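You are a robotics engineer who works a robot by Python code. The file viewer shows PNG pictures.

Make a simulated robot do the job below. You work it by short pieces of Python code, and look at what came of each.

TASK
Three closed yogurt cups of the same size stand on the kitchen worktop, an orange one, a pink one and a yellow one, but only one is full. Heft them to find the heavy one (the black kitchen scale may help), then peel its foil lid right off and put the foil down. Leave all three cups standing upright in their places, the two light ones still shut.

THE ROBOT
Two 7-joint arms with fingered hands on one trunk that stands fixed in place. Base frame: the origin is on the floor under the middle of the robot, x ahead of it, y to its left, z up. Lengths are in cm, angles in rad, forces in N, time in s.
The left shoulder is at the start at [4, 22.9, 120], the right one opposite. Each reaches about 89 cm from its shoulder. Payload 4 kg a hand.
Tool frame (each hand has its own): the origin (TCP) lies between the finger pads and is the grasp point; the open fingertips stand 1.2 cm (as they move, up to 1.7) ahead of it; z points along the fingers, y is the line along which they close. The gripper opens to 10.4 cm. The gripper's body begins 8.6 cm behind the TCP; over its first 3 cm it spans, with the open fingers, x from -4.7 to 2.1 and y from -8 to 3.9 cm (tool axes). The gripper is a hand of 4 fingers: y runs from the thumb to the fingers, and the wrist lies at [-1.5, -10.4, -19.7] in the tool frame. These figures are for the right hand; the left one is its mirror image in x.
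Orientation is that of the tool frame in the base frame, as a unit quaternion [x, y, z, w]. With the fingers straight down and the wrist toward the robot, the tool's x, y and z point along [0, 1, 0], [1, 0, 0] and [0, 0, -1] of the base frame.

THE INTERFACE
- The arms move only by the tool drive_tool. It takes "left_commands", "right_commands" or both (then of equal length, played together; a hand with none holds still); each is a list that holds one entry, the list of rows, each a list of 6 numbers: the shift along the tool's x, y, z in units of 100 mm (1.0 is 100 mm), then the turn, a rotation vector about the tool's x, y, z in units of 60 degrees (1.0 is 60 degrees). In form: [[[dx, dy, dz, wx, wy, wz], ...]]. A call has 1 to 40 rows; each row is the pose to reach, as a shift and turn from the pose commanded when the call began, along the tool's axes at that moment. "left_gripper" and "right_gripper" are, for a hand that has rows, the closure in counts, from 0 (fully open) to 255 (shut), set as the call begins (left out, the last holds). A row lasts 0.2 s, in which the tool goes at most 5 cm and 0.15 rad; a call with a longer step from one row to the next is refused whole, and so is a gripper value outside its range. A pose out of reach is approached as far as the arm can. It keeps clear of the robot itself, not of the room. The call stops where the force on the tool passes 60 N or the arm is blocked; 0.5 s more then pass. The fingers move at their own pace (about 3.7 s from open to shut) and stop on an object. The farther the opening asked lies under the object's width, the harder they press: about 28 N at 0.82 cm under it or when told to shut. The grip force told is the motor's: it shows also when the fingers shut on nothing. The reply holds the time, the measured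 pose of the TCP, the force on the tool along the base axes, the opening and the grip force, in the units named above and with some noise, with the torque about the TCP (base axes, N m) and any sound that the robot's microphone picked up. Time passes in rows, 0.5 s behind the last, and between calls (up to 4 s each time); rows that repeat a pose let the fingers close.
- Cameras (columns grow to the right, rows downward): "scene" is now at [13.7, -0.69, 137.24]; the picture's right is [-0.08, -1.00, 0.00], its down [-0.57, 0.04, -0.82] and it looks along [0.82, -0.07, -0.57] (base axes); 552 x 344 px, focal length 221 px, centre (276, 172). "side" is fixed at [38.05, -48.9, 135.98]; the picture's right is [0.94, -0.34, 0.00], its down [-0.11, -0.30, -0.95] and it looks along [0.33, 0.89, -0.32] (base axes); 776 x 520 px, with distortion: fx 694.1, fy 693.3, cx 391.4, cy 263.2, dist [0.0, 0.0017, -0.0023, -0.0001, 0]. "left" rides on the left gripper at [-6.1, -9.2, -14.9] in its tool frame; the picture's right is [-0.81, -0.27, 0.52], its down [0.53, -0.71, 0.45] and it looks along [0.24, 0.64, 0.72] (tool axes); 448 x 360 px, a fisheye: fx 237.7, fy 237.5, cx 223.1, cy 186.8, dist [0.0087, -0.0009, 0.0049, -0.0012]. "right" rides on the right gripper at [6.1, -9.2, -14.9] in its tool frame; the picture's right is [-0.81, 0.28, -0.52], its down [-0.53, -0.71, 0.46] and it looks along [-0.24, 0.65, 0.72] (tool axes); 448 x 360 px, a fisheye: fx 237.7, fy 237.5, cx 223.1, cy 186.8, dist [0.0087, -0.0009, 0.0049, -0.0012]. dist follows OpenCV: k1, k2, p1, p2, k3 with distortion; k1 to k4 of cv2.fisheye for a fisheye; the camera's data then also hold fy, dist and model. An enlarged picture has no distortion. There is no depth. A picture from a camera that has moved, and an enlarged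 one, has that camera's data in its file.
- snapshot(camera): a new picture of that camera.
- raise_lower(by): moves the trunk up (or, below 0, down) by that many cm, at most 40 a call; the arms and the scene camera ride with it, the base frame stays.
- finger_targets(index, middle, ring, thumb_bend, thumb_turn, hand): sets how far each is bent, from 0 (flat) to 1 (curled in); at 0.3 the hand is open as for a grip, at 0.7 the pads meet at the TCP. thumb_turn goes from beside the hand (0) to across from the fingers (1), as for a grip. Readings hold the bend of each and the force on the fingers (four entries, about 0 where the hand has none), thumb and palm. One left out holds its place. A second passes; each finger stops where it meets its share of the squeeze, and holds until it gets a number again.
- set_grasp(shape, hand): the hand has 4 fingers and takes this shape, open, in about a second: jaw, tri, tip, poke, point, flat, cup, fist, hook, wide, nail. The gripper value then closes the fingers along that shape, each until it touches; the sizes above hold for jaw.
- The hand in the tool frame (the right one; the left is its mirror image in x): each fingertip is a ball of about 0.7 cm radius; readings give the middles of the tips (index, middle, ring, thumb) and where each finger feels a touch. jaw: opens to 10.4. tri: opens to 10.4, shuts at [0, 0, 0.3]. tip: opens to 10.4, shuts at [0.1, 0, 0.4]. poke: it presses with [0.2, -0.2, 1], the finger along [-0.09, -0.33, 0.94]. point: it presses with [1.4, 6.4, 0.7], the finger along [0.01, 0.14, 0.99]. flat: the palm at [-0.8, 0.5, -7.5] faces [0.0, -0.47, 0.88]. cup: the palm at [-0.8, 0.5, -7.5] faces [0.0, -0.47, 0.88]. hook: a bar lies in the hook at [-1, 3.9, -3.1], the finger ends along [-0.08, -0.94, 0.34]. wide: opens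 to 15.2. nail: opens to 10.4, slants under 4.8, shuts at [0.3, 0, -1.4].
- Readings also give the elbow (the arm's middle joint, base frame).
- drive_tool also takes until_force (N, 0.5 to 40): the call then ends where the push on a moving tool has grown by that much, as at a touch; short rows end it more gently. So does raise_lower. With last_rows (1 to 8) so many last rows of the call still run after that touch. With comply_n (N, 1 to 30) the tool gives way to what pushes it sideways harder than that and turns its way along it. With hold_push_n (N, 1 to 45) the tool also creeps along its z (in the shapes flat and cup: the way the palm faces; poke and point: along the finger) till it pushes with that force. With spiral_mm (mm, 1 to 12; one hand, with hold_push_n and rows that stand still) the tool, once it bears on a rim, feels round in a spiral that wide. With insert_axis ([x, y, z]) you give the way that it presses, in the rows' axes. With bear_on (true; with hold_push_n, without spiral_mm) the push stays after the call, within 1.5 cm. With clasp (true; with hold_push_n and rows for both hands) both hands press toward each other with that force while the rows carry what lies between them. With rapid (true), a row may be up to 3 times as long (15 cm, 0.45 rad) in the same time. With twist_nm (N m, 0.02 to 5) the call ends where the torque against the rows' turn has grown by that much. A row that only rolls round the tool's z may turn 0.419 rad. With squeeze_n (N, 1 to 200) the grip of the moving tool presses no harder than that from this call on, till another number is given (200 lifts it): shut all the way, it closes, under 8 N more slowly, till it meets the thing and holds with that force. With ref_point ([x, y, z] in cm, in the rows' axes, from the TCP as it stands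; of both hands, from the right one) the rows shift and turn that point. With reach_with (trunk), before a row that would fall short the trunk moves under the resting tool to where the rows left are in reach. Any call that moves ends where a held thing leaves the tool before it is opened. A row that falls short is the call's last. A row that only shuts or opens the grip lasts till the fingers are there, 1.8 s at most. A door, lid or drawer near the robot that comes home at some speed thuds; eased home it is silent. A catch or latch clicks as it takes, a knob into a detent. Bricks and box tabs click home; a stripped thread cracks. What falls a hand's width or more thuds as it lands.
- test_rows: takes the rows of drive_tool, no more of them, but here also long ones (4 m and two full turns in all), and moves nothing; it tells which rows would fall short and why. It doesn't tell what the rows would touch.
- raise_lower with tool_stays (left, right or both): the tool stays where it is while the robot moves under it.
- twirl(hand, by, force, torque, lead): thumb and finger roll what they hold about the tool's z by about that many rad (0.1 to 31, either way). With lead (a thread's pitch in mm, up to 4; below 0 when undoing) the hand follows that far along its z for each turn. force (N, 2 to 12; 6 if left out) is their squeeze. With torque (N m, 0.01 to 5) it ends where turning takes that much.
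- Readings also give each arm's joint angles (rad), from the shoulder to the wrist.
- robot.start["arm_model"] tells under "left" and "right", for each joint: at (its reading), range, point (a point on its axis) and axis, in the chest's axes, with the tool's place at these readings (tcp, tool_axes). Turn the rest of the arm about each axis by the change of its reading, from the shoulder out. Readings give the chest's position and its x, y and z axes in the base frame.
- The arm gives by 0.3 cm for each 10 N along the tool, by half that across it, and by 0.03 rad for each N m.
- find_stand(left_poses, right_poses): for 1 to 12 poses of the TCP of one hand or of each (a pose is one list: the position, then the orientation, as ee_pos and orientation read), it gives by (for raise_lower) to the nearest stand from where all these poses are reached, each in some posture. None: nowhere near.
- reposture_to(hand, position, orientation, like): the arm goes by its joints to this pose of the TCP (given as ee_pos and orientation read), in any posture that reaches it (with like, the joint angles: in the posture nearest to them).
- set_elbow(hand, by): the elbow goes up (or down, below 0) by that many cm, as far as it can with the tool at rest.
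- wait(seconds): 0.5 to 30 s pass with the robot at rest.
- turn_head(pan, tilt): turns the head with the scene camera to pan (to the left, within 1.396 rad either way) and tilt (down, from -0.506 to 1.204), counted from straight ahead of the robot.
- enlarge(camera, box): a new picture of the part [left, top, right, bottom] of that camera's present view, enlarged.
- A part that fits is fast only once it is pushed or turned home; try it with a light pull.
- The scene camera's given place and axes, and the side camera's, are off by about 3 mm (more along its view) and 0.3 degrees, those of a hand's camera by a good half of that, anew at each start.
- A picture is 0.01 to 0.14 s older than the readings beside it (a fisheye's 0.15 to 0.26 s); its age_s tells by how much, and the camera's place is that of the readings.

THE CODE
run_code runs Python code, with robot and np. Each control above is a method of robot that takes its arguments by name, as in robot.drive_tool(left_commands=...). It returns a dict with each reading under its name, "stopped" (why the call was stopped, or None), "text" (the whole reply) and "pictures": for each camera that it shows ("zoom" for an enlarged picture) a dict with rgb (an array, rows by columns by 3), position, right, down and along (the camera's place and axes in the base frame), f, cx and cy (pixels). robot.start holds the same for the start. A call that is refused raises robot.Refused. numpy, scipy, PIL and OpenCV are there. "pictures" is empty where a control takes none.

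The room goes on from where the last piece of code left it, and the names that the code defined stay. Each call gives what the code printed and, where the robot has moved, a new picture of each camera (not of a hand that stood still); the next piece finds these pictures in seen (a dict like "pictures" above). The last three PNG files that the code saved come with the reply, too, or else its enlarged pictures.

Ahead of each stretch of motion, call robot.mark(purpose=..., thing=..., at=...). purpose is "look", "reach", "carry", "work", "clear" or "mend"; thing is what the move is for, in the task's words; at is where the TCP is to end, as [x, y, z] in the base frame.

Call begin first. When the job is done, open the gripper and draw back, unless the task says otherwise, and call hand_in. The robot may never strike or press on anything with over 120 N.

Request:
begin()

```text
The code runs in /workdir/runs/start0.
time_s: 0.0
left_ee_pos: [53.83, 35.61, 117.8]
left_orientation: [0.707, 0.707, 0.0, -0.001]
left_wrist_force: [0.6, -0.3, -0.2]
left_torque: [-0.01, 0.01, 0.0]
left_grip_width: 10.37
left_finger_force: 0.1
left_shape: jaw
left_bend: [0.3, 0.3, 0.3, 0.3, 0.97]
left_finger forces: [0.0, 0.0, 0.0, 0.0, 0.0, 0.0]
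left_fingertips: [[-0.59, 5.8, 0.3], [1.1, 5.92, 0.41], [2.8, 5.97, 0.01], [-0.02, -5.89, 0.19]]
left_joint angles: [1.417, 1.11, -0.801, 1.873, 1.258, -1.682, 0.611]
left_elbow: [21.28, 52.76, 119.43]
right_ee_pos: [47.65, -7.1, 119.84]
right_orientation: [0.707, 0.707, -0.001, 0.001]
right_wrist_force: [0.2, 1.0, -0.6]
right_torque: [0.02, -0.02, -0.05]
right_grip_width: 10.38
right_finger_force: 0.0
right_shape: jaw
right_bend: [0.3, 0.3, 0.3, 0.3, 0.97]
right_finger forces: [0.0, 0.0, 0.0, 0.0, 0.0, 0.0]
right_fingertips: [[0.63, 5.82, 0.28], [-1.08, 5.92, 0.35], [-2.77, 5.91, -0.02], [-0.08, -5.97, 0.23]]
right_joint angles: [1.868, 0.552, -1.257, 2.037, -1.799, 1.812, -1.733]
right_elbow: [33.1, -38.58, 130.05]
trunk travel left (down, up): [-40.5, 10.2]
chest position: [1.67, 0.02, 119.93]
chest axes: [[0.9999, 0.0, -0.0136], [0.0, 1.0, 0.0], [0.0136, 0.0, 0.9999]]
head pan, tilt: [-0.079, 0.593]
at 0 s; pictures: scene, right, left, side
```

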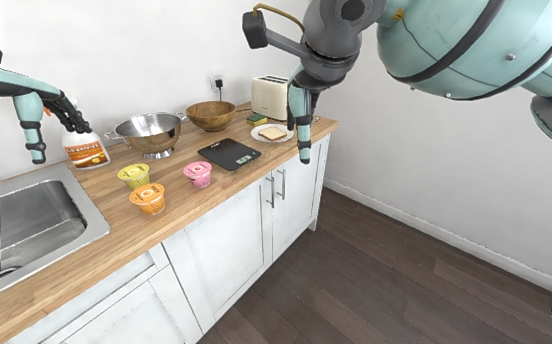

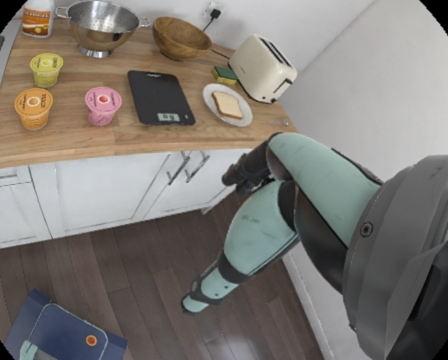

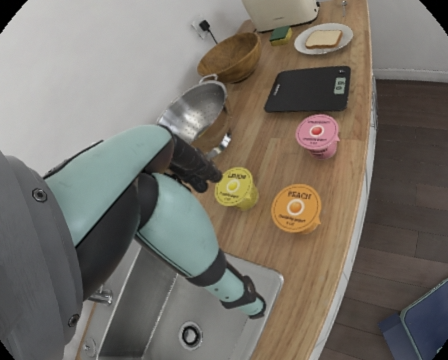

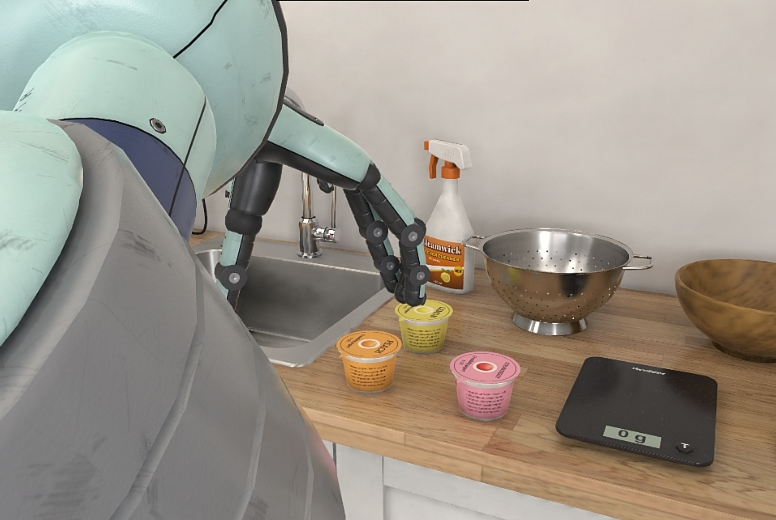

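```python
import json
print(robot.start.keys())
print(robot.start["arm_model"])
for k,p in robot.start['pictures'].items():
    print(k,{a:(b if a!='rgb' else b.shape) for a,b in p.items()})
r1=robot.enlarge(camera='side',box=[320,280,540,430])
r2=robot.enlarge(camera='scene',box=[105,140,225,220])
r3=robot.enlarge(camera='left',box=[200,100,360,250])
for r in (r1,r2,r3):
    p=r['pictures']['zoom'];print({a:(b if a!='rgb' else b.shape) for a,b in p.items()})
```

```text
dict_keys(['stopped', 'text', 'time_s', 'left_ee_pos', 'left_orientation', 'left_wrist_force', 'left_torque', 'left_grip_width', 'left_finger_force', 'left_shape', 'left_bend', 'left_finger forces', 'left_fingertips', 'left_joint angles', 'left_elbow', 'right_ee_pos', 'right_orientation', 'right_wrist_force', 'right_torque', 'right_grip_width', 'right_finger_force', 'right_shape', 'right_bend', 'right_finger forces', 'right_fingertips', 'right_joint angles', 'right_elbow', 'trunk travel left (down, up)', 'chest position', 'chest axes', 'head pan, tilt', 'pictures', 'arm_model'])
{'left': {'at': [1.41738, 1.10968, -0.80058, 1.87291, 1.25838, -1.68162, 0.61104], 'range': [[-1.15192, 2.96706], [-0.40143, 2.56563], [-2.56563, 2.56563], [0.03491, 2.51327], [-2.86234, 2.86234], [-2.00713, 2.00713], [-3.00197, 3.00197]], 'point': [[2.37, 15.79, 0.07], [2.37, 22.89, 0.07], [6.92, 32.14, -0.57], [19.78, 52.77, -0.24], [27.47, 49.31, 6.09], [39.68, 37.06, 18.77], [43.1, 37.07, 14.46]], 'axis': [[0.0, -1.0, 0.0], [0.1393, 0.0, 0.9902], [-0.4405, -0.8956, 0.062], [0.5175, -0.3097, -0.7977], [-0.5693, 0.5714, -0.5912], [-0.4489, -0.8184, -0.3587], [-0.6216, -0.0024, 0.7834]], 'slides': [False, False, False, False, False, False, False], 'tcp': [50.62, 35.62, -0.69], 'tool_axes': [[-0.0006, 1.0, 0.0026], [0.9997, 0.0005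, 0.025], [0.025, 0.0026, -0.9997]]}, 'right': {'at': [1.86768, 0.5524, -1.25594, 2.03715, -1.79926, 1.81148, -1.73346], 'range': [[-1.15192, 2.96706], [-0.40143, 2.56563], [-2.56563, 2.56563], [0.03491, 2.51327], [-2.86234, 2.86234], [-2.00713, 2.00713], [-3.00197, 3.00197]], 'point': [[2.37, -15.79, 0.07], [2.37, -22.89, 0.07], [10.75, -28.32, 2.76], [31.45, -38.51, 10.39], [33.93, -29.15, 14.56], [33.4, -8.57, 20.62], [36.83, -8.59, 16.33]], 'axis': [[0.0, -1.0, 0.0], [0.3056, 0.0, -0.9522], [0.8106, -0.5247, 0.2601], [-0.4453, -0.2636, 0.8557], [-0.0246, 0.9589, 0.2826], [-0.771, 0.1617, -0.616], [0.6239, -0.0023, -0.7815]], 'slides': [False, False, False, False, False, False, False], 'tcp': [44.39, -7.13, 1.2], 'tool_axes': [[0.0013, 1.0, -0.0019], [0.9996, -0.0012, 0.028], [0.028, -0.0019, -0.9996]]}}
scene {'position': array([ 13.7 ,  -0.69, 137.24]), 'right': array([-0.0785, -0.9969,  0.0011]), 'down': array([-0.569 ,  0.0439, -0.8212]), 'along': array([ 0.8186, -0.0651, -0.5707]), 'f': 221.4, 'cx': 276.0, 'cy': 172.0, 'age_s': 0.031, 'rgb': (344, 552, 3)}
right {'position': array([ 38.56,  -1.01, 134.65]), 'right': array([ 0.2729, -0.8096,  0.5196]), 'down': array([-0.7134, -0.5327, -0.4553]), 'along': array([ 0.6454, -0.2464, -0.723 ]), 'f': 237.7, 'cx': 223.1, 'cy': 186.8, 'fy': 237.5, 'dist': array([ 0.0087, -0.0009,  0.0049, -0.0012]), 'model': 'fisheye', 'age_s': 0.246, 'rgb': (360, 448, 3)}
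left {'position': array([ 44.79,  29.43, 132.72]), 'right': array([-0.2744, -0.809 , -0.5199]), 'down': array([-0.7141,  0.5335, -0.4531]), 'along': array([ 0.6439,  0.2469, -0.7242]), 'f': 237.7, 'cx': 223.1, 'cy': 186.8, 'fy': 237.5, 'dist': array([ 0.0087, -0.0009,  0.0049, -0.0012]), 'model': 'fisheye', 'age_s': 0.232, 'rgb': (360, 448, 3)}
side {'position': array([ 38.05, -48.9 , 135.98]), 'right': array([ 0.9395, -0.3426,  0.    ]), 'down': array([-0.108 , -0.2962, -0.949 ]), 'along': array([ 0.3251,  0.8916, -0.3153]), 'f': 694.1, 'cx': 391.4, 'cy': 263.2, 'fy': 693.3, 'dist': array([ 0.    ,  0.0017, -0.0023, -0.0001,  0.    ]), 'model': 'radial', 'age_s': 0.117, 'rgb': (520, 776, 3)}
{'position': array([ 38.05, -48.9 , 135.98]), 'right': array([ 0.9395, -0.3426,  0.    ]), 'down': array([-0.108 , -0.2962, -0.949 ]), 'along': array([ 0.3251,  0.8916, -0.3153]), 'f': 2394.4, 'cx': 254.5, 'cy': -58.0, 'age_s': 0.117, 'rgb': (519, 776, 3)}
{'position': array([ 13.7 ,  -0.69, 137.24]), 'right': array([-0.0785, -0.9969,  0.0011]), 'down': array([-0.569 ,  0.0439, -0.8212]), 'along': array([ 0.8186, -0.0651, -0.5707]), 'f': 952.2, 'cx': 753.3, 'cy': 137.6, 'age_s': 0.031, 'rgb': (344, 552, 3)}
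{'position': array([ 44.79,  29.43, 132.72]), 'right': array([-0.2744, -0.809 , -0.5199]), 'down': array([-0.7141,  0.5335, -0.4531]), 'along': array([ 0.6439,  0.2469, -0.7242]), 'f': 571.7, 'cx': 58.0, 'cy': 259.7, 'age_s': 0.232, 'rgb': (448, 448, 3)}
at 0 s; pictures: 002_zoom.png, 003_zoom.png, 004_zoom.png
```

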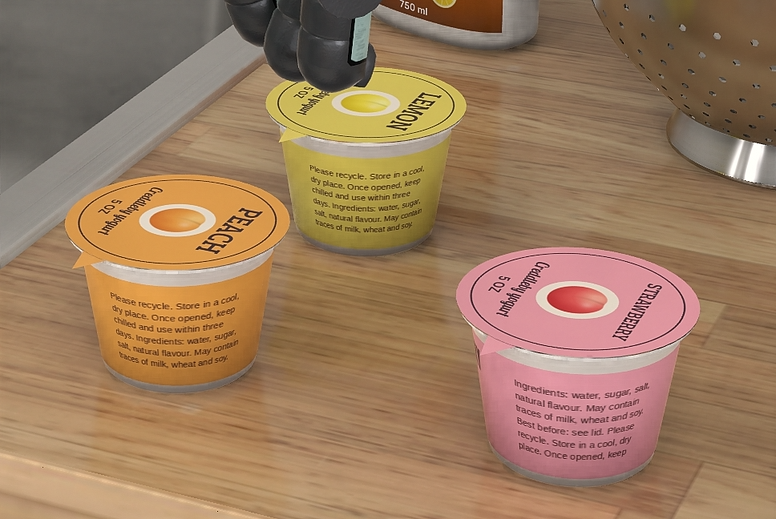

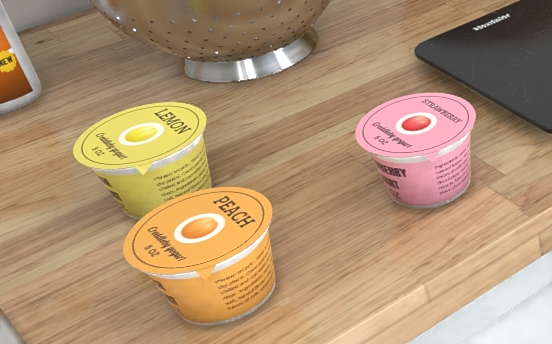

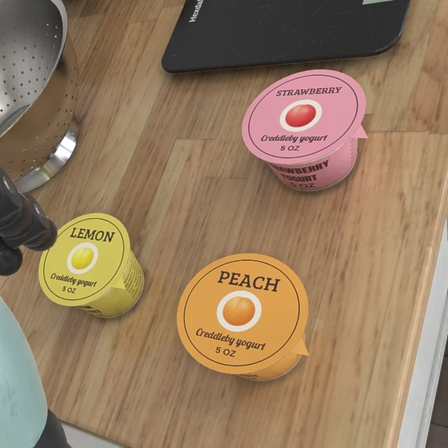

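```python
import cv2
from PIL import Image
from scipy.spatial.transform import Rotation as Rot
np.set_printoptions(precision=3,suppress=True)
def ray(p,u,v):
    fx=p['f'];fy=p.get('fy',fx)
    K=np.array([[fx,0,p['cx']],[0,fy,p['cy']],[0,0,1.]])
    pt=np.array([[[u,v]]],float)
    if p.get('model')=='fisheye':
        x,y=cv2.fisheye.undistortPoints(pt,K,np.array(p['dist']))[0,0]
    elif 'dist' in p:
        x,y=cv2.undistortPoints(pt,K,np.array(p['dist']))[0,0]
    else: x,y=(u-p['cx'])/fx,(v-p['cy'])/fy
    d=np.array(p['right'])*x+np.array(p['down'])*y+np.array(p['along'])
    return np.array(p['position'],float),d/np.linalg.norm(d)
def proj(p,X):
    X=np.atleast_2d(np.array(X,float))-p['position']
    c=np.stack([X@p['right'],X@p['down'],X@p['along']],1)
    fx=p['f'];fy=p.get('fy',fx)
    K=np.array([[fx,0,p['cx']],[0,fy,p['cy']],[0,0,1.]])
    if p.get('model')=='fisheye':
        return cv2.fisheye.projectPoints(c[None],np.zeros(3),np.zeros(3),K,np.array(p['dist']))[0][0]
    d=np.array(p['dist']) if 'dist' in p else np.zeros(5)
    return cv2.projectPoints(c,np.zeros(3),np.zeros(3),K,d)[0][:,0]
def tri(obs):
    A=np.zeros((3,3));b=np.zeros(3);rs=[]
    for p,u,v in obs:
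        o,d=ray(p,u,v);M=np.eye(3)-np.outer(d,d);A+=M;b+=M@o;rs.append((o,M))
    X=np.linalg.solve(A,b)
    return X,np.array([np.linalg.norm(M@(X-o)) for o,M in rs])
def onz(p,u,v,z):
    o,d=ray(p,u,v);return o+d*(z-o[2])/d[2]
zs,zc,zl=[r['pictures']['zoom'] for r in (r1,r2,r3)]
print('orange',tri([(zs,177.5,220.5),(zc,200,228.5),(zl,238.5,311)]))
print('pink',tri([(zs,577,299.5),(zc,415,124),(zl,301,115)]))
print('yellow',tri([(zs,366,103),(zc,141,133),(zl,82.5,258)]))
print('tab o',tri([(zs,73,268),(zc,208,283),(zl,309,354)]))
print('tab p',tri([(zs,480,356),(zc,435,164),(zl,368,137)]))
print('tab y',tri([(zs,279,143),(zc,143,175),(zl,126,288)]))
a=robot.enlarge(camera='side',box=[325,318,415,398])
b=robot.enlarge(camera='side',box=[440,343,530,423])
c=robot.enlarge(camera='right',box=[0,40,130,140])
```

```text
orange (array([63.914, 31.134, 96.873]), array([0.185, 0.312, 0.202]))
pink (array([75.187, 19.7  , 97.013]), array([0.172, 0.348, 0.235]))
yellow (array([75.404, 39.764, 96.88 ]), array([0.182, 0.352, 0.2  ]))
tab o (array([59.083, 28.912, 96.611]), array([0.179, 0.292, 0.198]))
tab p (array([70.403, 17.48 , 96.701]), array([0.103, 0.241, 0.182]))
tab y (array([70.556, 37.583, 96.585]), array([0.182, 0.378, 0.233]))
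at 0 s; pictures: 005_zoom.png, 006_zoom.png, 007_zoom.png
```

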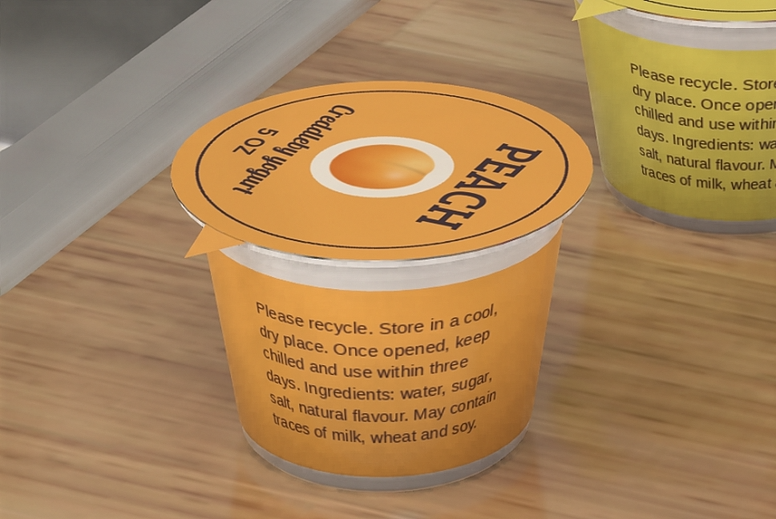

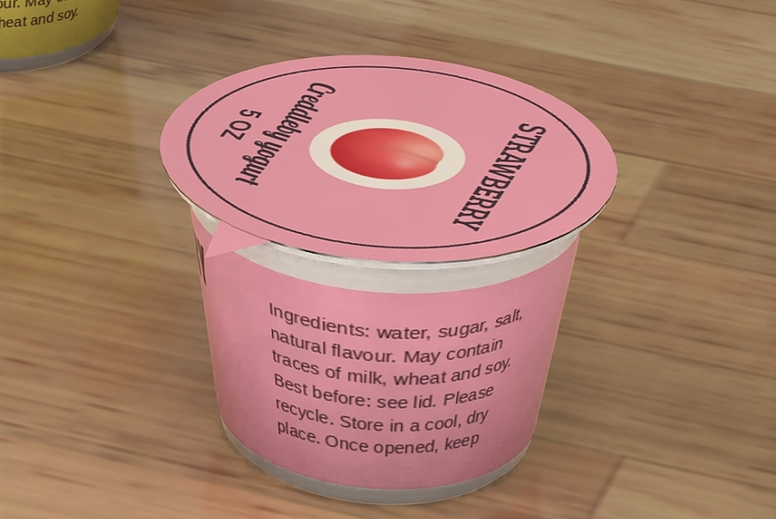

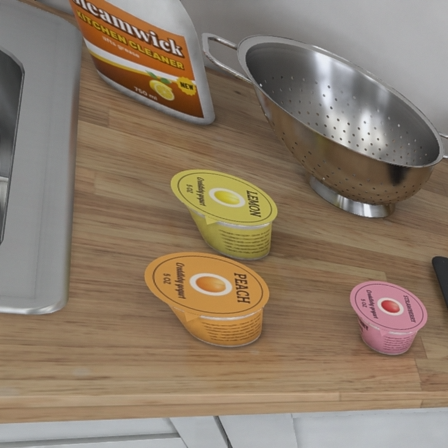

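```python
za,zb,zr=[r['pictures']['zoom'] for r in (a,b,c)]
print('orange',tri([(za,382,166),(zl,238.5,311),(zr,211,284)]))
print('pink',tri([(zb,387,153.5),(zl,301,115),(zr,390,306)]))
print('yellow',tri([(zs,366,103),(zl,82.5,258),(zr,226.5,198)]))
print('tab o',tri([(za,184,258),(zl,309,354),(zr,187,316)]))
for nm,p,pts in [('o',za,[(171,175),(593,160),(385,81),(385,260),(205,226),(245,243)]),('p',zb,[(161,146),(618,172),(385,55),(385,262),(221,226),(268,243)])]:
    for u,v in pts: print(nm,(u,v),onz(p,u,v,97.0))
S=robot.start['pictures']
# bottom
for z in (90,90.5,91):
    print(z,[onz(za,u,v,z) for u,v in [(240,432),(527,432),(385,490)]])
# worktop: scale corner, sink corner
e=robot.enlarge(camera='side',box=[530,320,776,490])
f=robot.enlarge(camera='left',box=[240,30,380,170])
g=robot.enlarge(camera='scene',box=[40,80,280,250])
```

```text
orange (array([63.854, 30.912, 96.679]), array([0.242, 0.075, 0.308]))
pink (array([75.079, 19.497, 96.854]), array([0.188, 0.223, 0.41 ]))
yellow (array([75.304, 39.573, 96.536]), array([0.276, 0.223, 0.495]))
tab o (array([59.112, 28.742, 96.634]), array([0.066, 0.071, 0.063]))
o (171, 175) [59.759 31.708 97.   ]
o (593, 160) [68.066 29.443 97.   ]
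o (385, 81) [65.316 34.669 97.   ]
o (385, 260) [62.623 26.538 97.   ]
o (205, 226) [59.749 29.196 97.   ]
o (245, 243) [60.275 28.192 97.   ]
p (161, 146) [71.292 21.178 97.   ]
p (618, 172) [78.934 17.247 97.   ]
p (385, 55) [77.146 23.278 97.   ]
p (385, 262) [73.175 15.586 97.   ]
p (221, 226) [70.979 17.854 97.   ]
p (268, 243) [71.503 16.964 97.   ]
90 [array([61.558, 33.343, 90.   ]), array([67.29 , 31.253, 90.   ]), array([63.669, 29.917, 90.   ])]
90.5 [array([61.303, 32.449, 90.5  ]), array([66.972, 30.382, 90.5  ]), array([63.39, 29.06, 90.5 ])]
91 [array([61.047, 31.555, 91.   ]), array([66.654, 29.51 , 91.   ]), array([63.112, 28.203, 91.   ])]
at 0 s; pictures: 008_zoom.png, 009_zoom.png, 010_zoom.png
```

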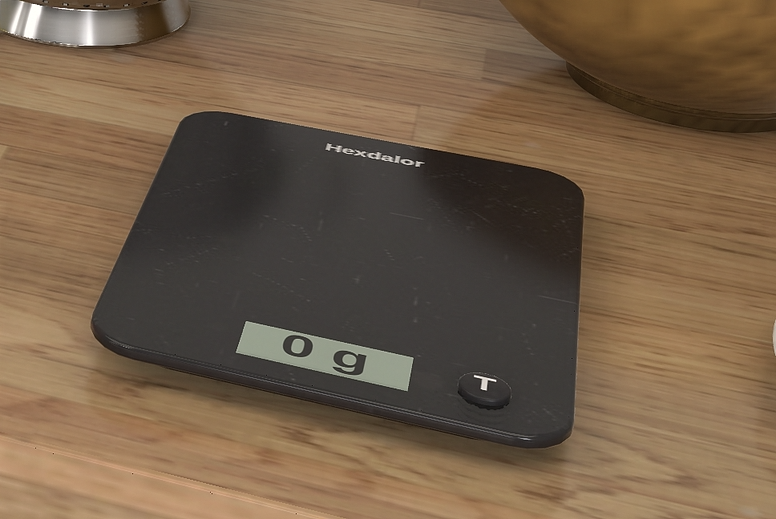

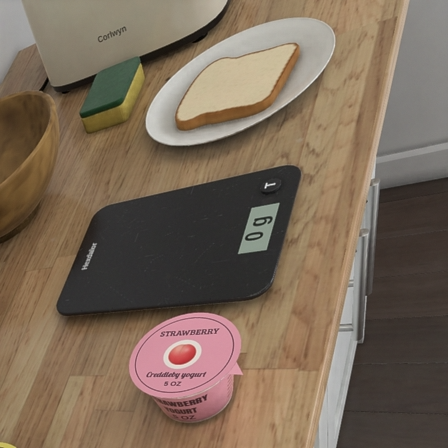

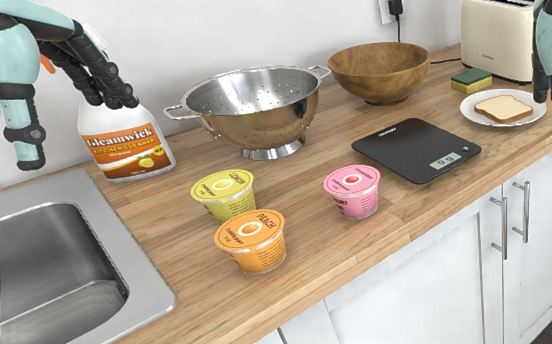

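```python
ze,zf,zg=[r['pictures']['zoom'] for r in (e,f,g)]
from scipy.optimize import least_squares
obs={
'o':[('side',za,382,166),('scene',zc,200,228.5),('left',zl,238.5,311),('right',zr,211,284)],
'p':[('side',zb,387,153.5),('scene',zc,415,124),('left',zl,301,115),('right',zr,390,306)],
'y':[('side',zs,366,103),('scene',zc,141,133),('left',zl,82.5,258),('right',zr,226.5,198)],
'to':[('side',za,184,258),('scene',zc,208,283),('left',zl,309,354)],
'tp':[('side',zb,204,260),('scene',zc,435,164),('left',zl,368,137)],
'ty':[('side',zs,279,143),('scene',zc,143,175),('left',zl,126,288)],
'd1':[('side',ze,246,321),('left',zf,238,253),('scene',zg,428.5,164.5)],
'd2':[('side',ze,413,356.5),('left',zf,249.5,205.5),('scene',zg,453,152)],
'd3':[('side',ze,408.5,390),('left',zf,279,202),('scene',zg,462,156)],
'd4':[('side',ze,235.5,352),('left',zf,267,250.5),('scene',zg,438,169.5)],
}
cams=['side','scene','left','right']
def corr(p,dx):
    q=dict(p);R=Rot.from_rotvec(dx[3:]).as_matrix()
    B=np.stack([p['right'],p['down'],p['along']],1)
    q['position']=np.array(p['position'])+B@dx[:3];B2=B@R
    q['right'],q['down'],q['along']=B2.T
    return q
keys=list(obs)
X0=np.array([tri([o[1:] for o in obs[k]])[0] for k in keys])
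def res(v):
    D=v[:24].reshape(4,6);X=v[24:].reshape(-1,3);r=[]
    for i,k in enumerate(keys):
        for cn,p,u,w in obs[k]:
            r+=list((proj(corr(p,D[cams.index(cn)]),X[i])[0]-[u,w])/(1.0 if p['f']<3000 else 2))
    for i,s in enumerate([1,1,.7,.7]):
        r+=list(D[i,:3]/(s*np.array([.2,.2,.35])))+list(D[i,3:]/(s*0.004))
    return np.array(r)
sol=least_squares(res,np.r_[np.zeros(24),X0.ravel()])
D=dict(zip(cams,sol.x[:24].reshape(4,6)));P=dict(zip(keys,sol.x[24:].reshape(-1,3)))
print(D,P,np.abs(sol.fun).max())
# top-down maps
def topmap(p,z,x0=30,x1=110,y0=-20,y1=70,s=10):
    xs=np.arange(x1,x0,-1/s);ys=np.arange(y1,y0,-1/s)
    XX,YY=np.meshgrid(xs,ys,indexing='ij')
    uv=proj(p,np.c_[XX.ravel(),YY.ravel(),np.full(XX.size,z)]).reshape(*XX.shape,2).astype(np.float32)
    im=cv2.remap(p['rgb'],uv[...,0],uv[...,1],cv2.INTER_CUBIC).copy()
    for x in range(x0,x1+1,10):
        cv2.line(im,(0,int((x1-x)*s)),(im.shape[1],int((x1-x)*s)),(0,0,255),1);cv2.putText(im,str(x),(2,int((x1-x)*s)-2),0,.4,(255,0,0))
    for y in range(y0,y1+1,10):
        cv2.line(im,(int((y1-y)*s),0),(int((y1-y)*s),im.shape[0]),(0,0,255),1);cv2.putText(im,str(y),(int((y1-y)*s)+2,12),0,.4,(255,0,0))
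    return im
Image.fromarray(topmap(corr(S['left'],D['left']),90.5)).save('m1.png')
Image.fromarray(topmap(corr(S['scene'],D['scene']),90.5)).save('m2.png')
```

```text
{'side': array([-0.085,  0.058, -0.161,  0.   , -0.002, -0.002]), 'scene': array([-0.016, -0.024,  0.331, -0.001,  0.003, -0.005]), 'left': array([ 0.057,  0.094,  0.155, -0.002,  0.001,  0.002]), 'right': array([ 0.094, -0.102, -0.226,  0.003,  0.   ,  0.003])} {'o': array([63.724, 30.997, 96.819]), 'p': array([75.021, 19.643, 96.896]), 'y': array([75.09 , 39.537, 96.822]), 'to': array([58.897, 28.789, 96.541]), 'tp': array([70.2  , 17.424, 96.613]), 'ty': array([70.295, 37.412, 96.516]), 'd1': array([85.221,  8.557, 92.87 ]), 'd2': array([89.514,  4.373, 92.915]), 'd3': array([87.825,  2.634, 92.906]), 'd4': array([83.505,  6.871, 92.865])} 1.5297498773217058
at 0 s; pictures: m1.png, m2.png
```

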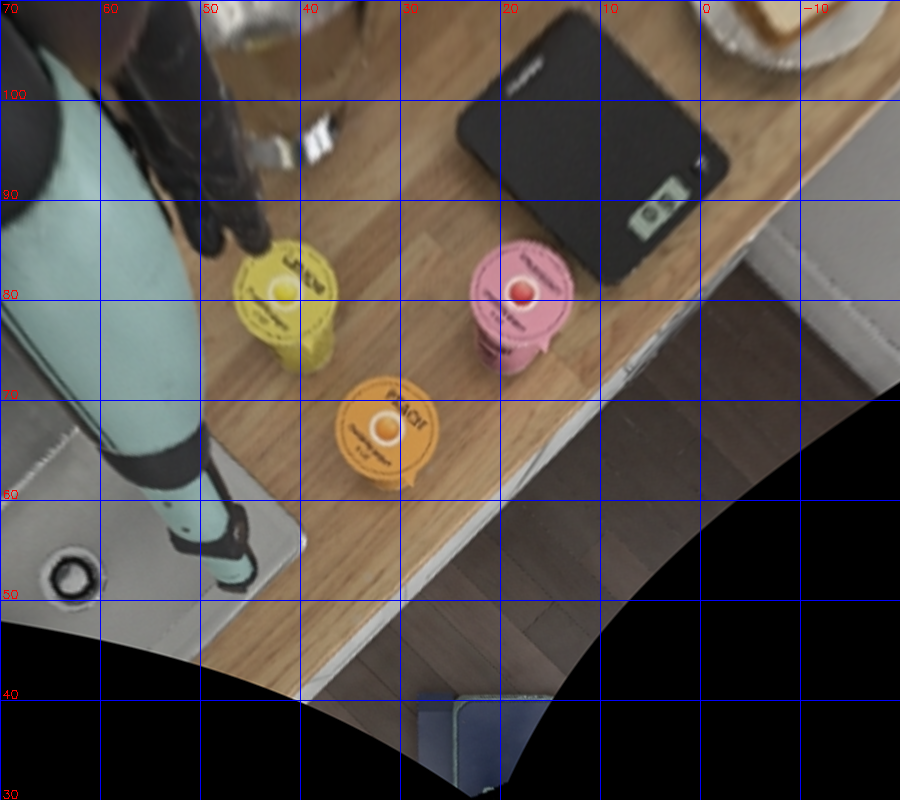

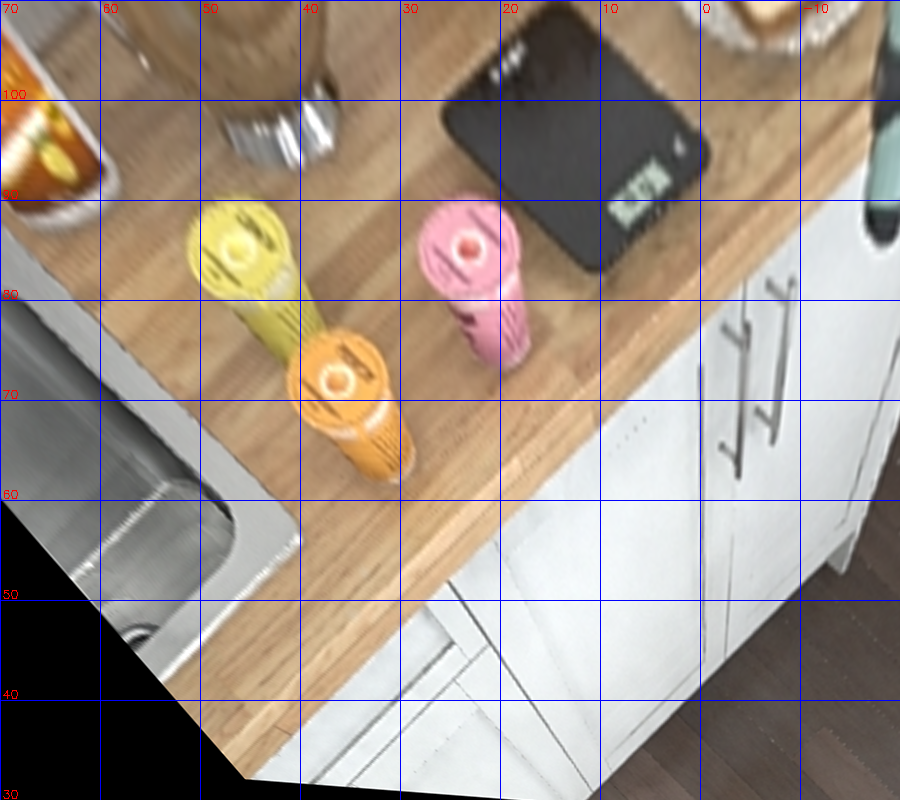

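```python
AM=robot.start['arm_model']
last=robot.start
def fk(h,q,chest=None):
    m=AM[h];R=np.eye(3);t=np.zeros(3);pts=[]
    for i in range(7):
        p=np.array(m['point'][i]);ax=np.array(m['axis'][i]);ax=ax/np.linalg.norm(ax)
        pts.append(R@p+t)
        Ri=cv2.Rodrigues(ax*(q[i]-m['at'][i]))[0]
        t=R@(p-Ri@p)+t;R=R@Ri
    cp=np.array(last['chest position']) if chest is None else np.array([1.67,0.02,chest])
    C=np.array(last['chest axes']).T
    return C@(R@np.array(m['tcp'])+t)+cp, C@R@np.array(m['tool_axes']).T, np.array(pts)@C.T+cp
def ik(h,p,R,q0=None,chest=None):
    m=AM[h];rg=np.array(m['range'])
    q0=np.clip(np.array(last[h+'_joint angles'] if q0 is None else q0),rg[:,0]+.06,rg[:,1]-.06)
    def f(q):
        a,b,_=fk(h,q,chest)
        return np.r_[a-p,20*cv2.Rodrigues(b@R.T)[0].ravel(),0.1*(q-q0)]
    s=least_squares(f,q0,bounds=(rg[:,0]+.05,rg[:,1]-.05),max_nfev=60)
    return s.x,np.linalg.norm(s.fun[:6])
for h in ('left','right'):
    print(fk(h,last[h+'_joint angles']),last[h+'_ee_pos'])
def Rz(d): return Rot.from_euler('z',d,degrees=True).as_matrix()
def Rx(d): return Rot.from_euler('x',d,degrees=True).as_matrix()
def Ry(d): return Rot.from_euler('y',d,degrees=True).as_matrix()
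R0=np.array([[0,1,0],[1,0,0],[0,0,-1.]])
def top(az,pitch=90,roll=0):
    # y toward azimuth az ; pitch of z below the horizontal; roll about tool y
    return Rz(az)@Ry(-(90-pitch))@R0@Ry(roll)
print(top(0,60))
for k in 'opy':
    for az in (-20,-10,0,60):
        for pt in (90,80):
            q,e_=ik('left',P[k]-[0,0,1],top(az,pt))
            print(k,az,pt,q,round(e_,2))
```

```text
(array([ 52.268,  35.664, 118.517]), array([[-0.001,  1.   ,  0.011],
       [ 1.   ,  0.001,  0.003],
       [ 0.003,  0.011, -1.   ]]), array([[  4.041,  15.81 , 119.968],
       [  4.041,  22.91 , 119.968],
       [  8.578,  32.161, 119.265],
       [ 21.436,  52.795, 119.415],
       [ 29.216,  49.335, 125.633],
       [ 41.609,  37.084, 138.133],
       [ 44.967,  37.099, 133.774]])) [53.83, 35.61, 117.8]
(array([ 46.068,  -7.115, 120.499]), array([[ 0.002,  1.   ,  0.014],
       [ 1.   , -0.002, -0.003],
       [-0.003,  0.014, -1.   ]]), array([[  4.041, -15.77 , 119.968],
       [  4.041, -22.87 , 119.968],
       [ 12.458, -28.296, 122.547],
       [ 33.262, -38.477, 129.9  ],
       [ 35.8  , -29.113, 134.026],
       [ 35.354,  -8.528, 140.074],
       [ 38.723,  -8.554, 135.736]])) [47.65, -7.1, 119.84]
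[[ 0.     0.866  0.5  ]
 [ 1.     0.     0.   ]
 [ 0.     0.5   -0.866]]
o -20 90 [ 1.078  0.892 -0.952  1.512  1.155 -1.126  0.157] 0.0
o -20 80 [ 0.984  0.98  -0.93   1.626  1.103 -0.911  0.215] 0.0
o -10 90 [ 1.086  0.894 -0.981  1.565  1.023 -1.161  0.407] 0.0
o -10 80 [ 0.989  0.974 -0.956  1.69   0.901 -0.977  0.509] 0.0
o 0 90 [ 1.102  0.884 -1.016  1.601  0.907 -1.224  0.641] 0.0
o 0 80 [ 0.994  0.948 -0.97   1.733  0.735 -1.091  0.753] 0.0
o 60 90 [ 1.195  0.632 -1.101  1.456  0.578 -1.843  1.609] 0.0
o 60 80 [ 1.175  0.618 -1.156  1.521  0.41  -1.884  1.655] 0.0
p -20 90 [ 1.281  0.412 -1.033  0.92   1.069 -1.08   0.056] 0.0
p -20 80 [ 1.189  0.52  -1.02   1.129  0.997 -0.917  0.163] 0.0
p -10 90 [ 1.284  0.419 -1.076  0.98   0.948 -1.103  0.32 ] 0.0
p -10 80 [ 1.196  0.518 -1.065  1.189  0.814 -0.968  0.462] 0.0
p 0 90 [ 1.29   0.408 -1.108  1.01   0.836 -1.156  0.558] 0.0
p 0 80 [ 1.203  0.494 -1.091  1.217  0.659 -1.061  0.709] 0.0
p 60 90 [ 1.441  0.036 -1.287  0.464  0.622 -1.506  1.475] 0.01
p 60 80 [ 1.401  0.06  -1.342  0.61   0.475 -1.567  1.589] 0.0
y -20 90 [ 1.34   0.514 -0.853  0.48   1.265 -1.084 -0.551] 0.01
y -20 80 [ 1.179  0.657 -0.795  0.791  1.318 -0.945 -0.467] 0.0
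y -10 90 [ 1.298  0.579 -0.925  0.67   1.172 -1.048 -0.217] 0.0
y -10 80 [ 1.168  0.709 -0.896  0.935  1.166 -0.88  -0.108] 0.0
y 0 90 [ 1.287  0.609 -0.984  0.776  1.057 -1.042  0.081] 0.0
y 0 80 [ 1.174  0.73  -0.968  1.027  0.976 -0.883  0.236] 0.0
y 60 90 [ 1.412  0.372 -1.214  0.543  0.633 -1.363  1.245] 0.0
y 60 80 [ 1.349  0.436 -1.236  0.768  0.455 -1.417  1.401] 0.0
at 0 s; pictures: none, as the robot has not moved
```

```python
from scipy.interpolate import CubicSpline, PchipInterpolator
from scipy.spatial.transform import Slerp
def pose(h,r=None):
    r=r or last
    return np.array(r[h+'_ee_pos'],float),Rot.from_quat(r[h+'_orientation']).as_matrix()
CMD={h:pose(h) for h in ('left','right')}
def show(r,hs=('left','right')):
    print('t',r['time_s'],'stopped',r['stopped'],'chest',r['chest position'][2], [ (k,v) for k,v in r.items() if 'sound' in k or 'mean' in k])
    for h in hs:
        print(h,{k[len(h)+1:]:v for k,v in r.items() if k.startswith(h+'_')})
def path(h,wps,v=3.5,w=0.11,n=None,nmin=3):
    p0,Q0=CMD[h]
    ps=np.array([p0]+[np.array(x[0],float) for x in wps]);Rs=[Q0]+[x[1] for x in wps]
    rv=np.array([Rot.from_matrix(Q0.T@R).as_rotvec() for R in Rs])
    d=np.maximum(np.linalg.norm(np.diff(ps,axis=0),axis=1)/v,np.array([Rot.from_matrix(Rs[i].T@Rs[i+1]).magnitude() for i in range(len(wps))])/w)+1e-4
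    s=np.r_[0,np.cumsum(d)]
    sp=PchipInterpolator(s,np.c_[ps,rv])
    if n is None: n=max(nmin,int(np.ceil(s[-1]*1.1))+2)
    vel=np.minimum(1,np.minimum(np.arange(1,n+1),np.arange(n,0,-1))/2.5)
    u=np.cumsum(vel)/vel.sum()*s[-1]
    return [(x[:3],Q0@Rot.from_rotvec(x[3:]).as_matrix()) for x in sp(u)]
def rows(h,poses):
    p0,Q0=CMD[h]
    return [[float(x) for x in np.r_[Q0.T@(p-p0)/10,Rot.from_matrix(Q0.T@R).as_rotvec()/(np.pi/3)]] for p,R in poses]
def drive(L=None,R=None,lg=None,rg=None,quiet=False,**kw):
    global last
    if L: kw['left_commands']=[rows('left',L)]
    if R: kw['right_commands']=[rows('right',R)]
    if lg is not None: kw['left_gripper']=int(lg)
    if rg is not None: kw['right_gripper']=int(rg)
    last=robot.drive_tool(**kw)
    for h,X in (('left',L),('right',R)):
        if X: CMD[h]=X[-1] if not last['stopped'] else pose(h)
    if not quiet: show(last,[h for h,X in (('left',L),('right',R)) if X])
    return last
def test(L=None,R=None):
    kw={}
    if L: kw['left_commands']=[rows('left',L)]
    if R: kw['right_commands']=[rows('right',R)]
    print(robot.test_rows(**kw)['text'])
Ry_=top(-5)
gy=np.r_[P['y'][:2],95.4]-0.4*Ry_[:,0]
pa=path('left',[(gy+[-6,-1,13],Ry_),(gy+[0,0,5.5],Ry_)])
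test(L=pa)
robot.mark(purpose='reach',thing='yellow yogurt cup',at=list(map(float,gy)))
r=drive(L=pa);print(r['text'])
```

```text
every row is in reach
left fingertips at the last pose, as now bent (base frame): [[80.6, 38.1, 100.6], [80.8, 39.8, 100.5], [81.1, 41.4, 100.9], [69.0, 39.7, 100.7]]
t 3.4 stopped None chest 119.93 []
left {'ee_pos': [74.87, 39.16, 101.14], 'orientation': [0.738, 0.674, -0.001, -0.001], 'wrist_force': [0.3, 0.2, -0.3], 'torque': [0.01, 0.0, 0.02], 'grip_width': 10.38, 'finger_force': 0.0, 'shape': 'jaw', 'bend': [0.3, 0.3, 0.3, 0.3, 0.97], 'finger forces': [0.0, 0.1, 0.1, 0.1, 0.0, 0.0], 'fingertips': [[-0.59, 5.8, 0.3], [1.1, 5.92, 0.41], [2.8, 5.97, 0.01], [-0.02, -5.89, 0.19]], 'joint angles': [1.319, 0.667, -0.894, 0.916, 1.066, -1.183, 0.023], 'elbow': [31.89, 42.48, 114.84]}
time_s: 3.4
left_ee_pos: [74.87, 39.16, 101.14]
left_orientation: [0.738, 0.674, -0.001, -0.001]
left_wrist_force: [0.3, 0.2, -0.3]
left_torque: [0.01, 0.0, 0.02]
left_grip_width: 10.38
left_finger_force: 0.0
left_shape: jaw
left_bend: [0.3, 0.3, 0.3, 0.3, 0.97]
left_finger forces: [0.0, 0.1, 0.1, 0.1, 0.0, 0.0]
left_fingertips: [[-0.59, 5.8, 0.3], [1.1, 5.92, 0.41], [2.8, 5.97, 0.01], [-0.02, -5.89, 0.19]]
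left_joint angles: [1.319, 0.667, -0.894, 0.916, 1.066, -1.183, 0.023]
left_elbow: [31.89, 42.48, 114.84]
right_ee_pos: [47.66, -7.31, 119.78]
right_orientation: [0.707, 0.707, -0.001, 0.001]
right_wrist_force: [0.0, -0.4, 0.0]
right_torque: [0.02, -0.02, 0.01]
right_grip_width: 10.38
right_finger_force: 0.0
right_shape: jaw
right_bend: [0.3, 0.3, 0.3, 0.3, 0.97]
right_finger forces: [0.1, 0.0, 0.0, 0.0, 0.0, 0.0]
right_fingertips: [[0.63, 5.82, 0.28], [-1.08, 5.92, 0.35], [-2.77, 5.91, -0.02], [-0.08, -5.97, 0.23]]
right_joint angles: [1.868, 0.553, -1.257, 2.039, -1.799, 1.812, -1.735]
right_elbow: [33.38, -38.73, 130.11]
left joints allow a turn about the tool's z of: [0.349, -1.222]
trunk travel left (down, up): [-40.5, 10.2]
chest position: [1.68, 0.02, 119.93]
chest axes: [[0.9999, 0.0, -0.0137], [0.0, 1.0, 0.0], [0.0137, 0.0, 0.9999]]
head pan, tilt: [-0.079, 0.593]
at 3 s; pictures: scene, left, side
```

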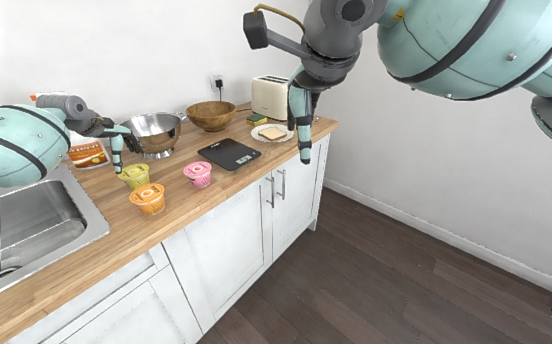

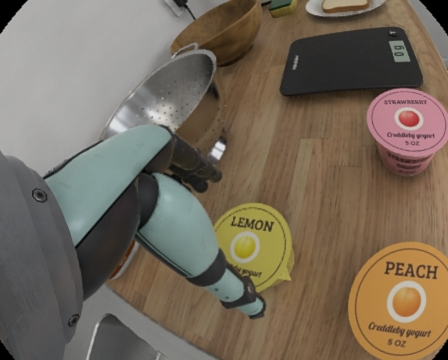

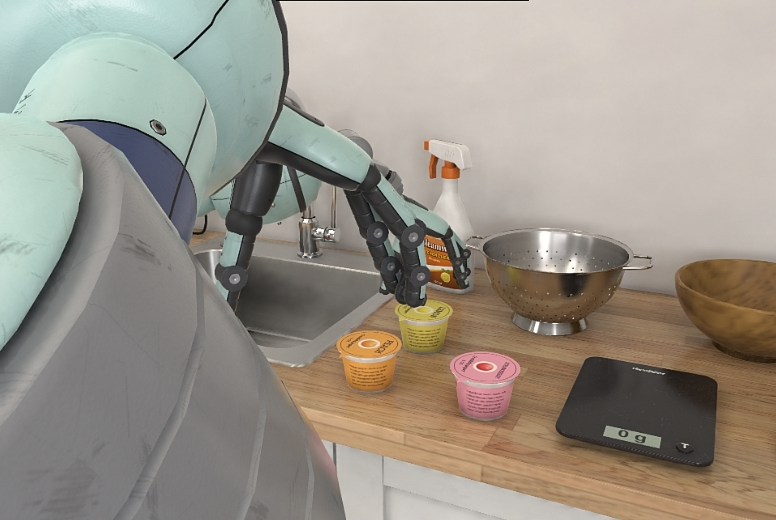

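```python
z1=robot.enlarge(camera='left',box=[190,185,320,315]); 
print(z1.keys())
z1=z1['pictures']['zoom']
print({a:b for a,b in z1.items() if a!='rgb'})
print(proj(corr(z1,D['left']),[P['y'],P['ty']]))
z2=robot.enlarge(camera='left',box=[330,230,448,360])['pictures']['zoom']
print(proj(corr(z2,D['left']),[P['o']]))
z3=robot.enlarge(camera='left',box=[348,80,448,180])['pictures']['zoom']
print(proj(corr(z3,D['left']),[P['p']]))
```

```text
dict_keys(['stopped', 'text', '2.92 times; it has an f, cx and cy of its own', 'pictures'])
{'position': array([ 65.22,  33.84, 116.04]), 'right': array([-0.347, -0.782, -0.517]), 'down': array([-0.664,  0.595, -0.454]), 'along': array([ 0.663,  0.185, -0.726]), 'f': 694.6, 'cx': 110.8, 'cy': 5.4, 'age_s': 0.252}
[[175.268 181.277]
 [321.516 293.021]]
[[190.614 101.949]]
[[198.407 229.709]]
at 3 s; pictures: 014_zoom.png, 015_zoom.png, 016_zoom.png
```

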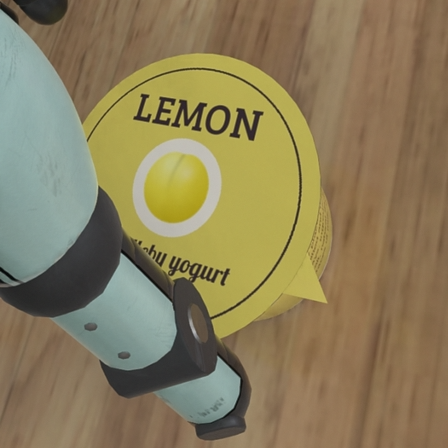

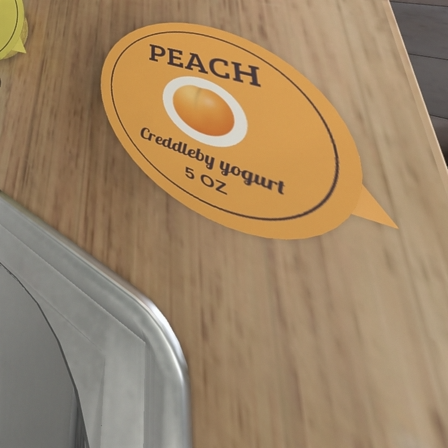

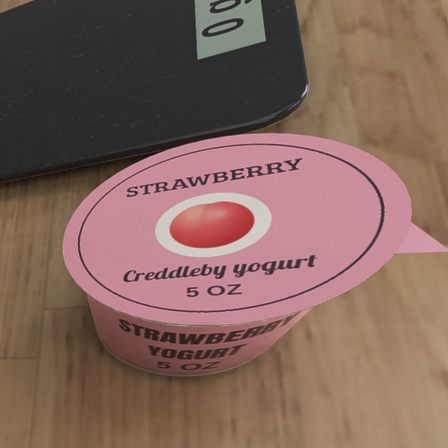

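```python
obs['y'].append(('left',z1,177,188));obs['ty'].append(('left',z1,328,304))
obs['o'].append(('left',z2,203,109));obs['to'].append(('left',z2,399,229))
obs['p'].append(('left',z3,212,224))
def BA():
    global keys,D,P
    keys=list(obs)
    X0=np.array([tri([o[1:] for o in obs[k]])[0] for k in keys])
    sol=least_squares(res,np.r_[np.zeros(24),X0.ravel()])
    D=dict(zip(cams,sol.x[:24].reshape(4,6)));P=dict(zip(keys,sol.x[24:].reshape(-1,3)))
    print(D);print(P);print(np.abs(sol.fun).max())
BA()
```

```text
{'side': array([-0.102, -0.021,  0.166,  0.003, -0.006, -0.   ]), 'scene': array([-0.104, -0.101,  0.425, -0.001,  0.002, -0.003]), 'left': array([ 0.202,  0.078,  0.194, -0.001,  0.002,  0.001]), 'right': array([ 0.067, -0.131, -0.374,  0.004, -0.001,  0.003])}
{'o': array([63.342, 30.79 , 97.396]), 'p': array([74.567, 19.59 , 97.409]), 'y': array([74.522, 39.224, 97.429]), 'to': array([58.589, 28.671, 97.081]), 'tp': array([69.821, 17.436, 97.084]), 'ty': array([69.815, 37.141, 97.116]), 'd1': array([84.71 ,  8.658, 93.342]), 'd2': array([88.971,  4.515, 93.371]), 'd3': array([87.308,  2.793, 93.353]), 'd4': array([83.021,  6.991, 93.328])}
1.5269058031311578
at 3 s; pictures: none, as the robot has not moved
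```

```python
for i in range(4):
    s=robot.snapshot(camera='left');p=s['pictures']['left'];print(s['text'][:200],p['position'],p['along'],p['age_s'],np.abs(p['rgb'].astype(int)-seen['left']['rgb']).mean())
print(CMD['left'][0]+CMD['left'][1]@[-6.1,-9.2,-14.9], pose('left')[0]+pose('left')[1]@[-6.1,-9.2,-14.9])
print(seen['left']['position'])
```

```text
taken [ 65.22  33.84 116.04] [ 0.663  0.185 -0.726] 0.252 2.507864169973545
taken [ 65.22  33.84 116.04] [ 0.663  0.185 -0.726] 0.252 10.02508060515873
taken [ 65.22  33.84 116.04] [ 0.663  0.185 -0.726] 0.252 7.004639963624339
taken [ 65.22  33.84 116.04] [ 0.663  0.185 -0.726] 0.252 8.08022693452381
[ 65.359  33.864 115.8  ] [ 65.198  33.915 116.067]
[ 65.22  33.84 116.04]
at 3 s; pictures: none, as the robot has not moved
```

```python
gy=np.r_[74.7,39.25,95.7]-0.4*Ry_[:,0]
robot.mark(purpose='reach',thing='yellow yogurt cup',at=list(map(float,gy)))
pa=path('left',[(gy,Ry_)],v=1.8)
r=drive(L=pa+[pa[-1]]*4);print(r['text'])
```

```text
t 5.4 stopped None chest 119.95 [('left_mean force', [0.16, 0.11, -0.02]), ('right_mean force', [-0.27, 0.15, 0.07])]
left {'ee_pos': [74.48, 38.89, 95.7], 'orientation': [0.738, 0.674, -0.001, -0.001], 'wrist_force': [1.1, 0.3, 0.1], 'mean force': [0.16, 0.11, -0.02], 'torque': [0.0, -0.02, 0.01], 'grip_width': 10.38, 'finger_force': 0.1, 'shape': 'jaw', 'bend': [0.3, 0.3, 0.3, 0.3, 0.97], 'finger forces': [0.0, 0.0, 0.0, 0.0, 0.0, 0.0], 'fingertips': [[-0.59, 5.8, 0.3], [1.1, 5.92, 0.41], [2.8, 5.97, 0.01], [-0.02, -5.89, 0.19]], 'joint angles': [1.234, 0.679, -0.922, 0.935, 1.072, -1.087, 0.042], 'elbow': [31.1, 42.69, 112.47]}
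time_s: 5.4
left_ee_pos: [74.48, 38.89, 95.7]
left_orientation: [0.738, 0.674, -0.001, -0.001]
left_wrist_force: [1.1, 0.3, 0.1]
left_mean force: [0.16, 0.11, -0.02]
left_torque: [0.0, -0.02, 0.01]
left_grip_width: 10.38
left_finger_force: 0.1
left_shape: jaw
left_bend: [0.3, 0.3, 0.3, 0.3, 0.97]
left_finger forces: [0.0, 0.0, 0.0, 0.0, 0.0, 0.0]
left_fingertips: [[-0.59, 5.8, 0.3], [1.1, 5.92, 0.41], [2.8, 5.97, 0.01], [-0.02, -5.89, 0.19]]
left_joint angles: [1.234, 0.679, -0.922, 0.935, 1.072, -1.087, 0.042]
left_elbow: [31.1, 42.69, 112.47]
right_ee_pos: [47.67, -7.31, 119.77]
right_orientation: [0.707, 0.707, -0.001, 0.001]
right_wrist_force: [-0.4, -0.1, 0.0]
right_mean force: [-0.27, 0.15, 0.07]
right_torque: [0.02, 0.02, 0.01]
right_grip_width: 10.38
right_finger_force: 0.0
right_shape: jaw
right_bend: [0.3, 0.3, 0.3, 0.3, 0.97]
right_finger forces: [0.0, 0.0, 0.0, 0.1, 0.0, 0.0]
right_fingertips: [[0.63, 5.82, 0.28], [-1.08, 5.92, 0.35], [-2.77, 5.91, -0.02], [-0.08, -5.97, 0.23]]
right_joint angles: [1.868, 0.555, -1.257, 2.039, -1.799, 1.812, -1.733]
right_elbow: [33.38, -38.73, 130.11]
left joints allow a turn about the tool's z of: [0.349, -1.222]
trunk travel left (down, up): [-40.5, 10.2]
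chest position: [1.69, 0.03, 119.95]
chest axes: [[0.9999, 0.0, -0.0138], [0.0, 1.0, 0.0], [0.0138, 0.0, 0.9999]]
head pan, tilt: [-0.079, 0.593]
at 5 s; pictures: scene, left, side
```

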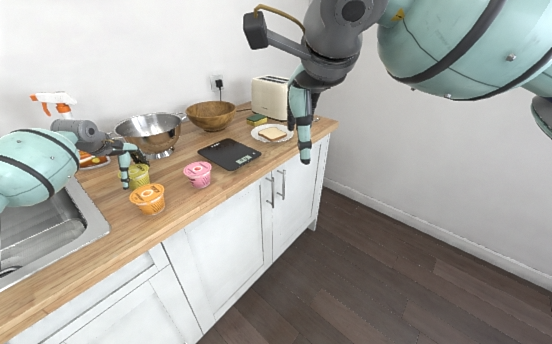

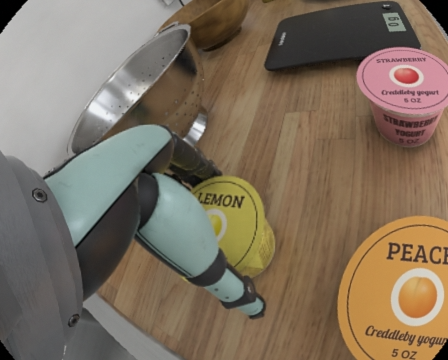

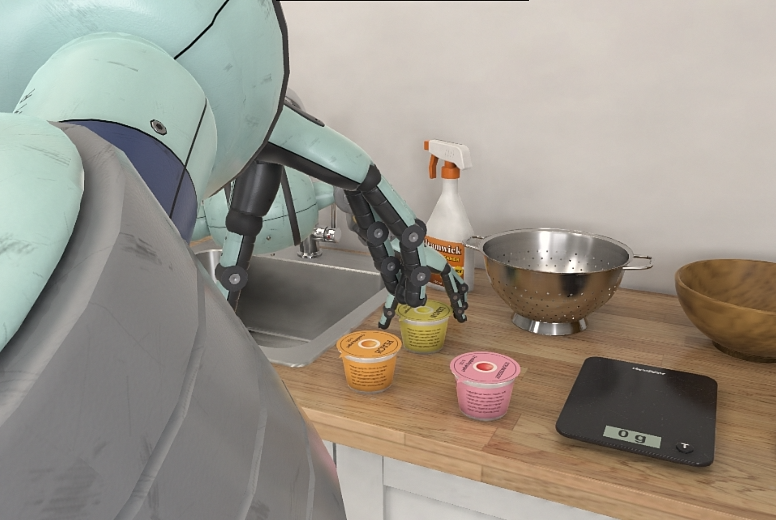

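```python
z4=robot.enlarge(camera='left',box=[335,205,448,340])['pictures']['zoom']
z5=robot.enlarge(camera='left',box=[345,40,448,155])['pictures']['zoom']
L2=seen['left']
robot.mark(purpose='reach',thing='yellow yogurt cup',at=list(map(float,gy)))
r=drive(L=[CMD['left']],lg=255,squeeze_n=6)
z6=robot.enlarge(camera='side',box=[365,270,485,360])['pictures']['zoom']
```

```text
t 7.5 stopped None chest 119.95 [('left_mean force', [0.07, -0.05, -0.01]), ('right_mean force', [-0.02, 0.0, -0.11])]
left {'ee_pos': [74.48, 38.9, 95.7], 'orientation': [0.738, 0.674, -0.001, -0.001], 'wrist_force': [0.1, -0.1, -0.3], 'mean force': [0.07, -0.05, -0.01], 'torque': [-0.03, -0.02, 0.0], 'grip_width': 7.02, 'finger_force': 6.0, 'shape': 'jaw', 'bend': [0.44, 0.44, 0.47, 0.42, 0.99], 'finger forces': [4.2, 1.7, 1.4, 0.1, 6.8, 0.1], 'fingertips': [[-0.72, 3.93, 0.45], [1.07, 4.18, 0.33], [2.83, 3.78, 0.02], [-0.06, -4.38, 0.28]], 'touch': [[-0.53, 4.03, -1.17], [1.1, 3.49, 0.34], [2.64, 3.67, -0.8], [0.0, -4.08, -1.21]], 'joint angles': [1.234, 0.679, -0.922, 0.935, 1.073, -1.087, 0.042], 'elbow': [31.38, 42.88, 112.37]}
at 8 s; pictures: scene, left, side, 023_zoom.png, 024_zoom.png, 026_zoom.png
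```

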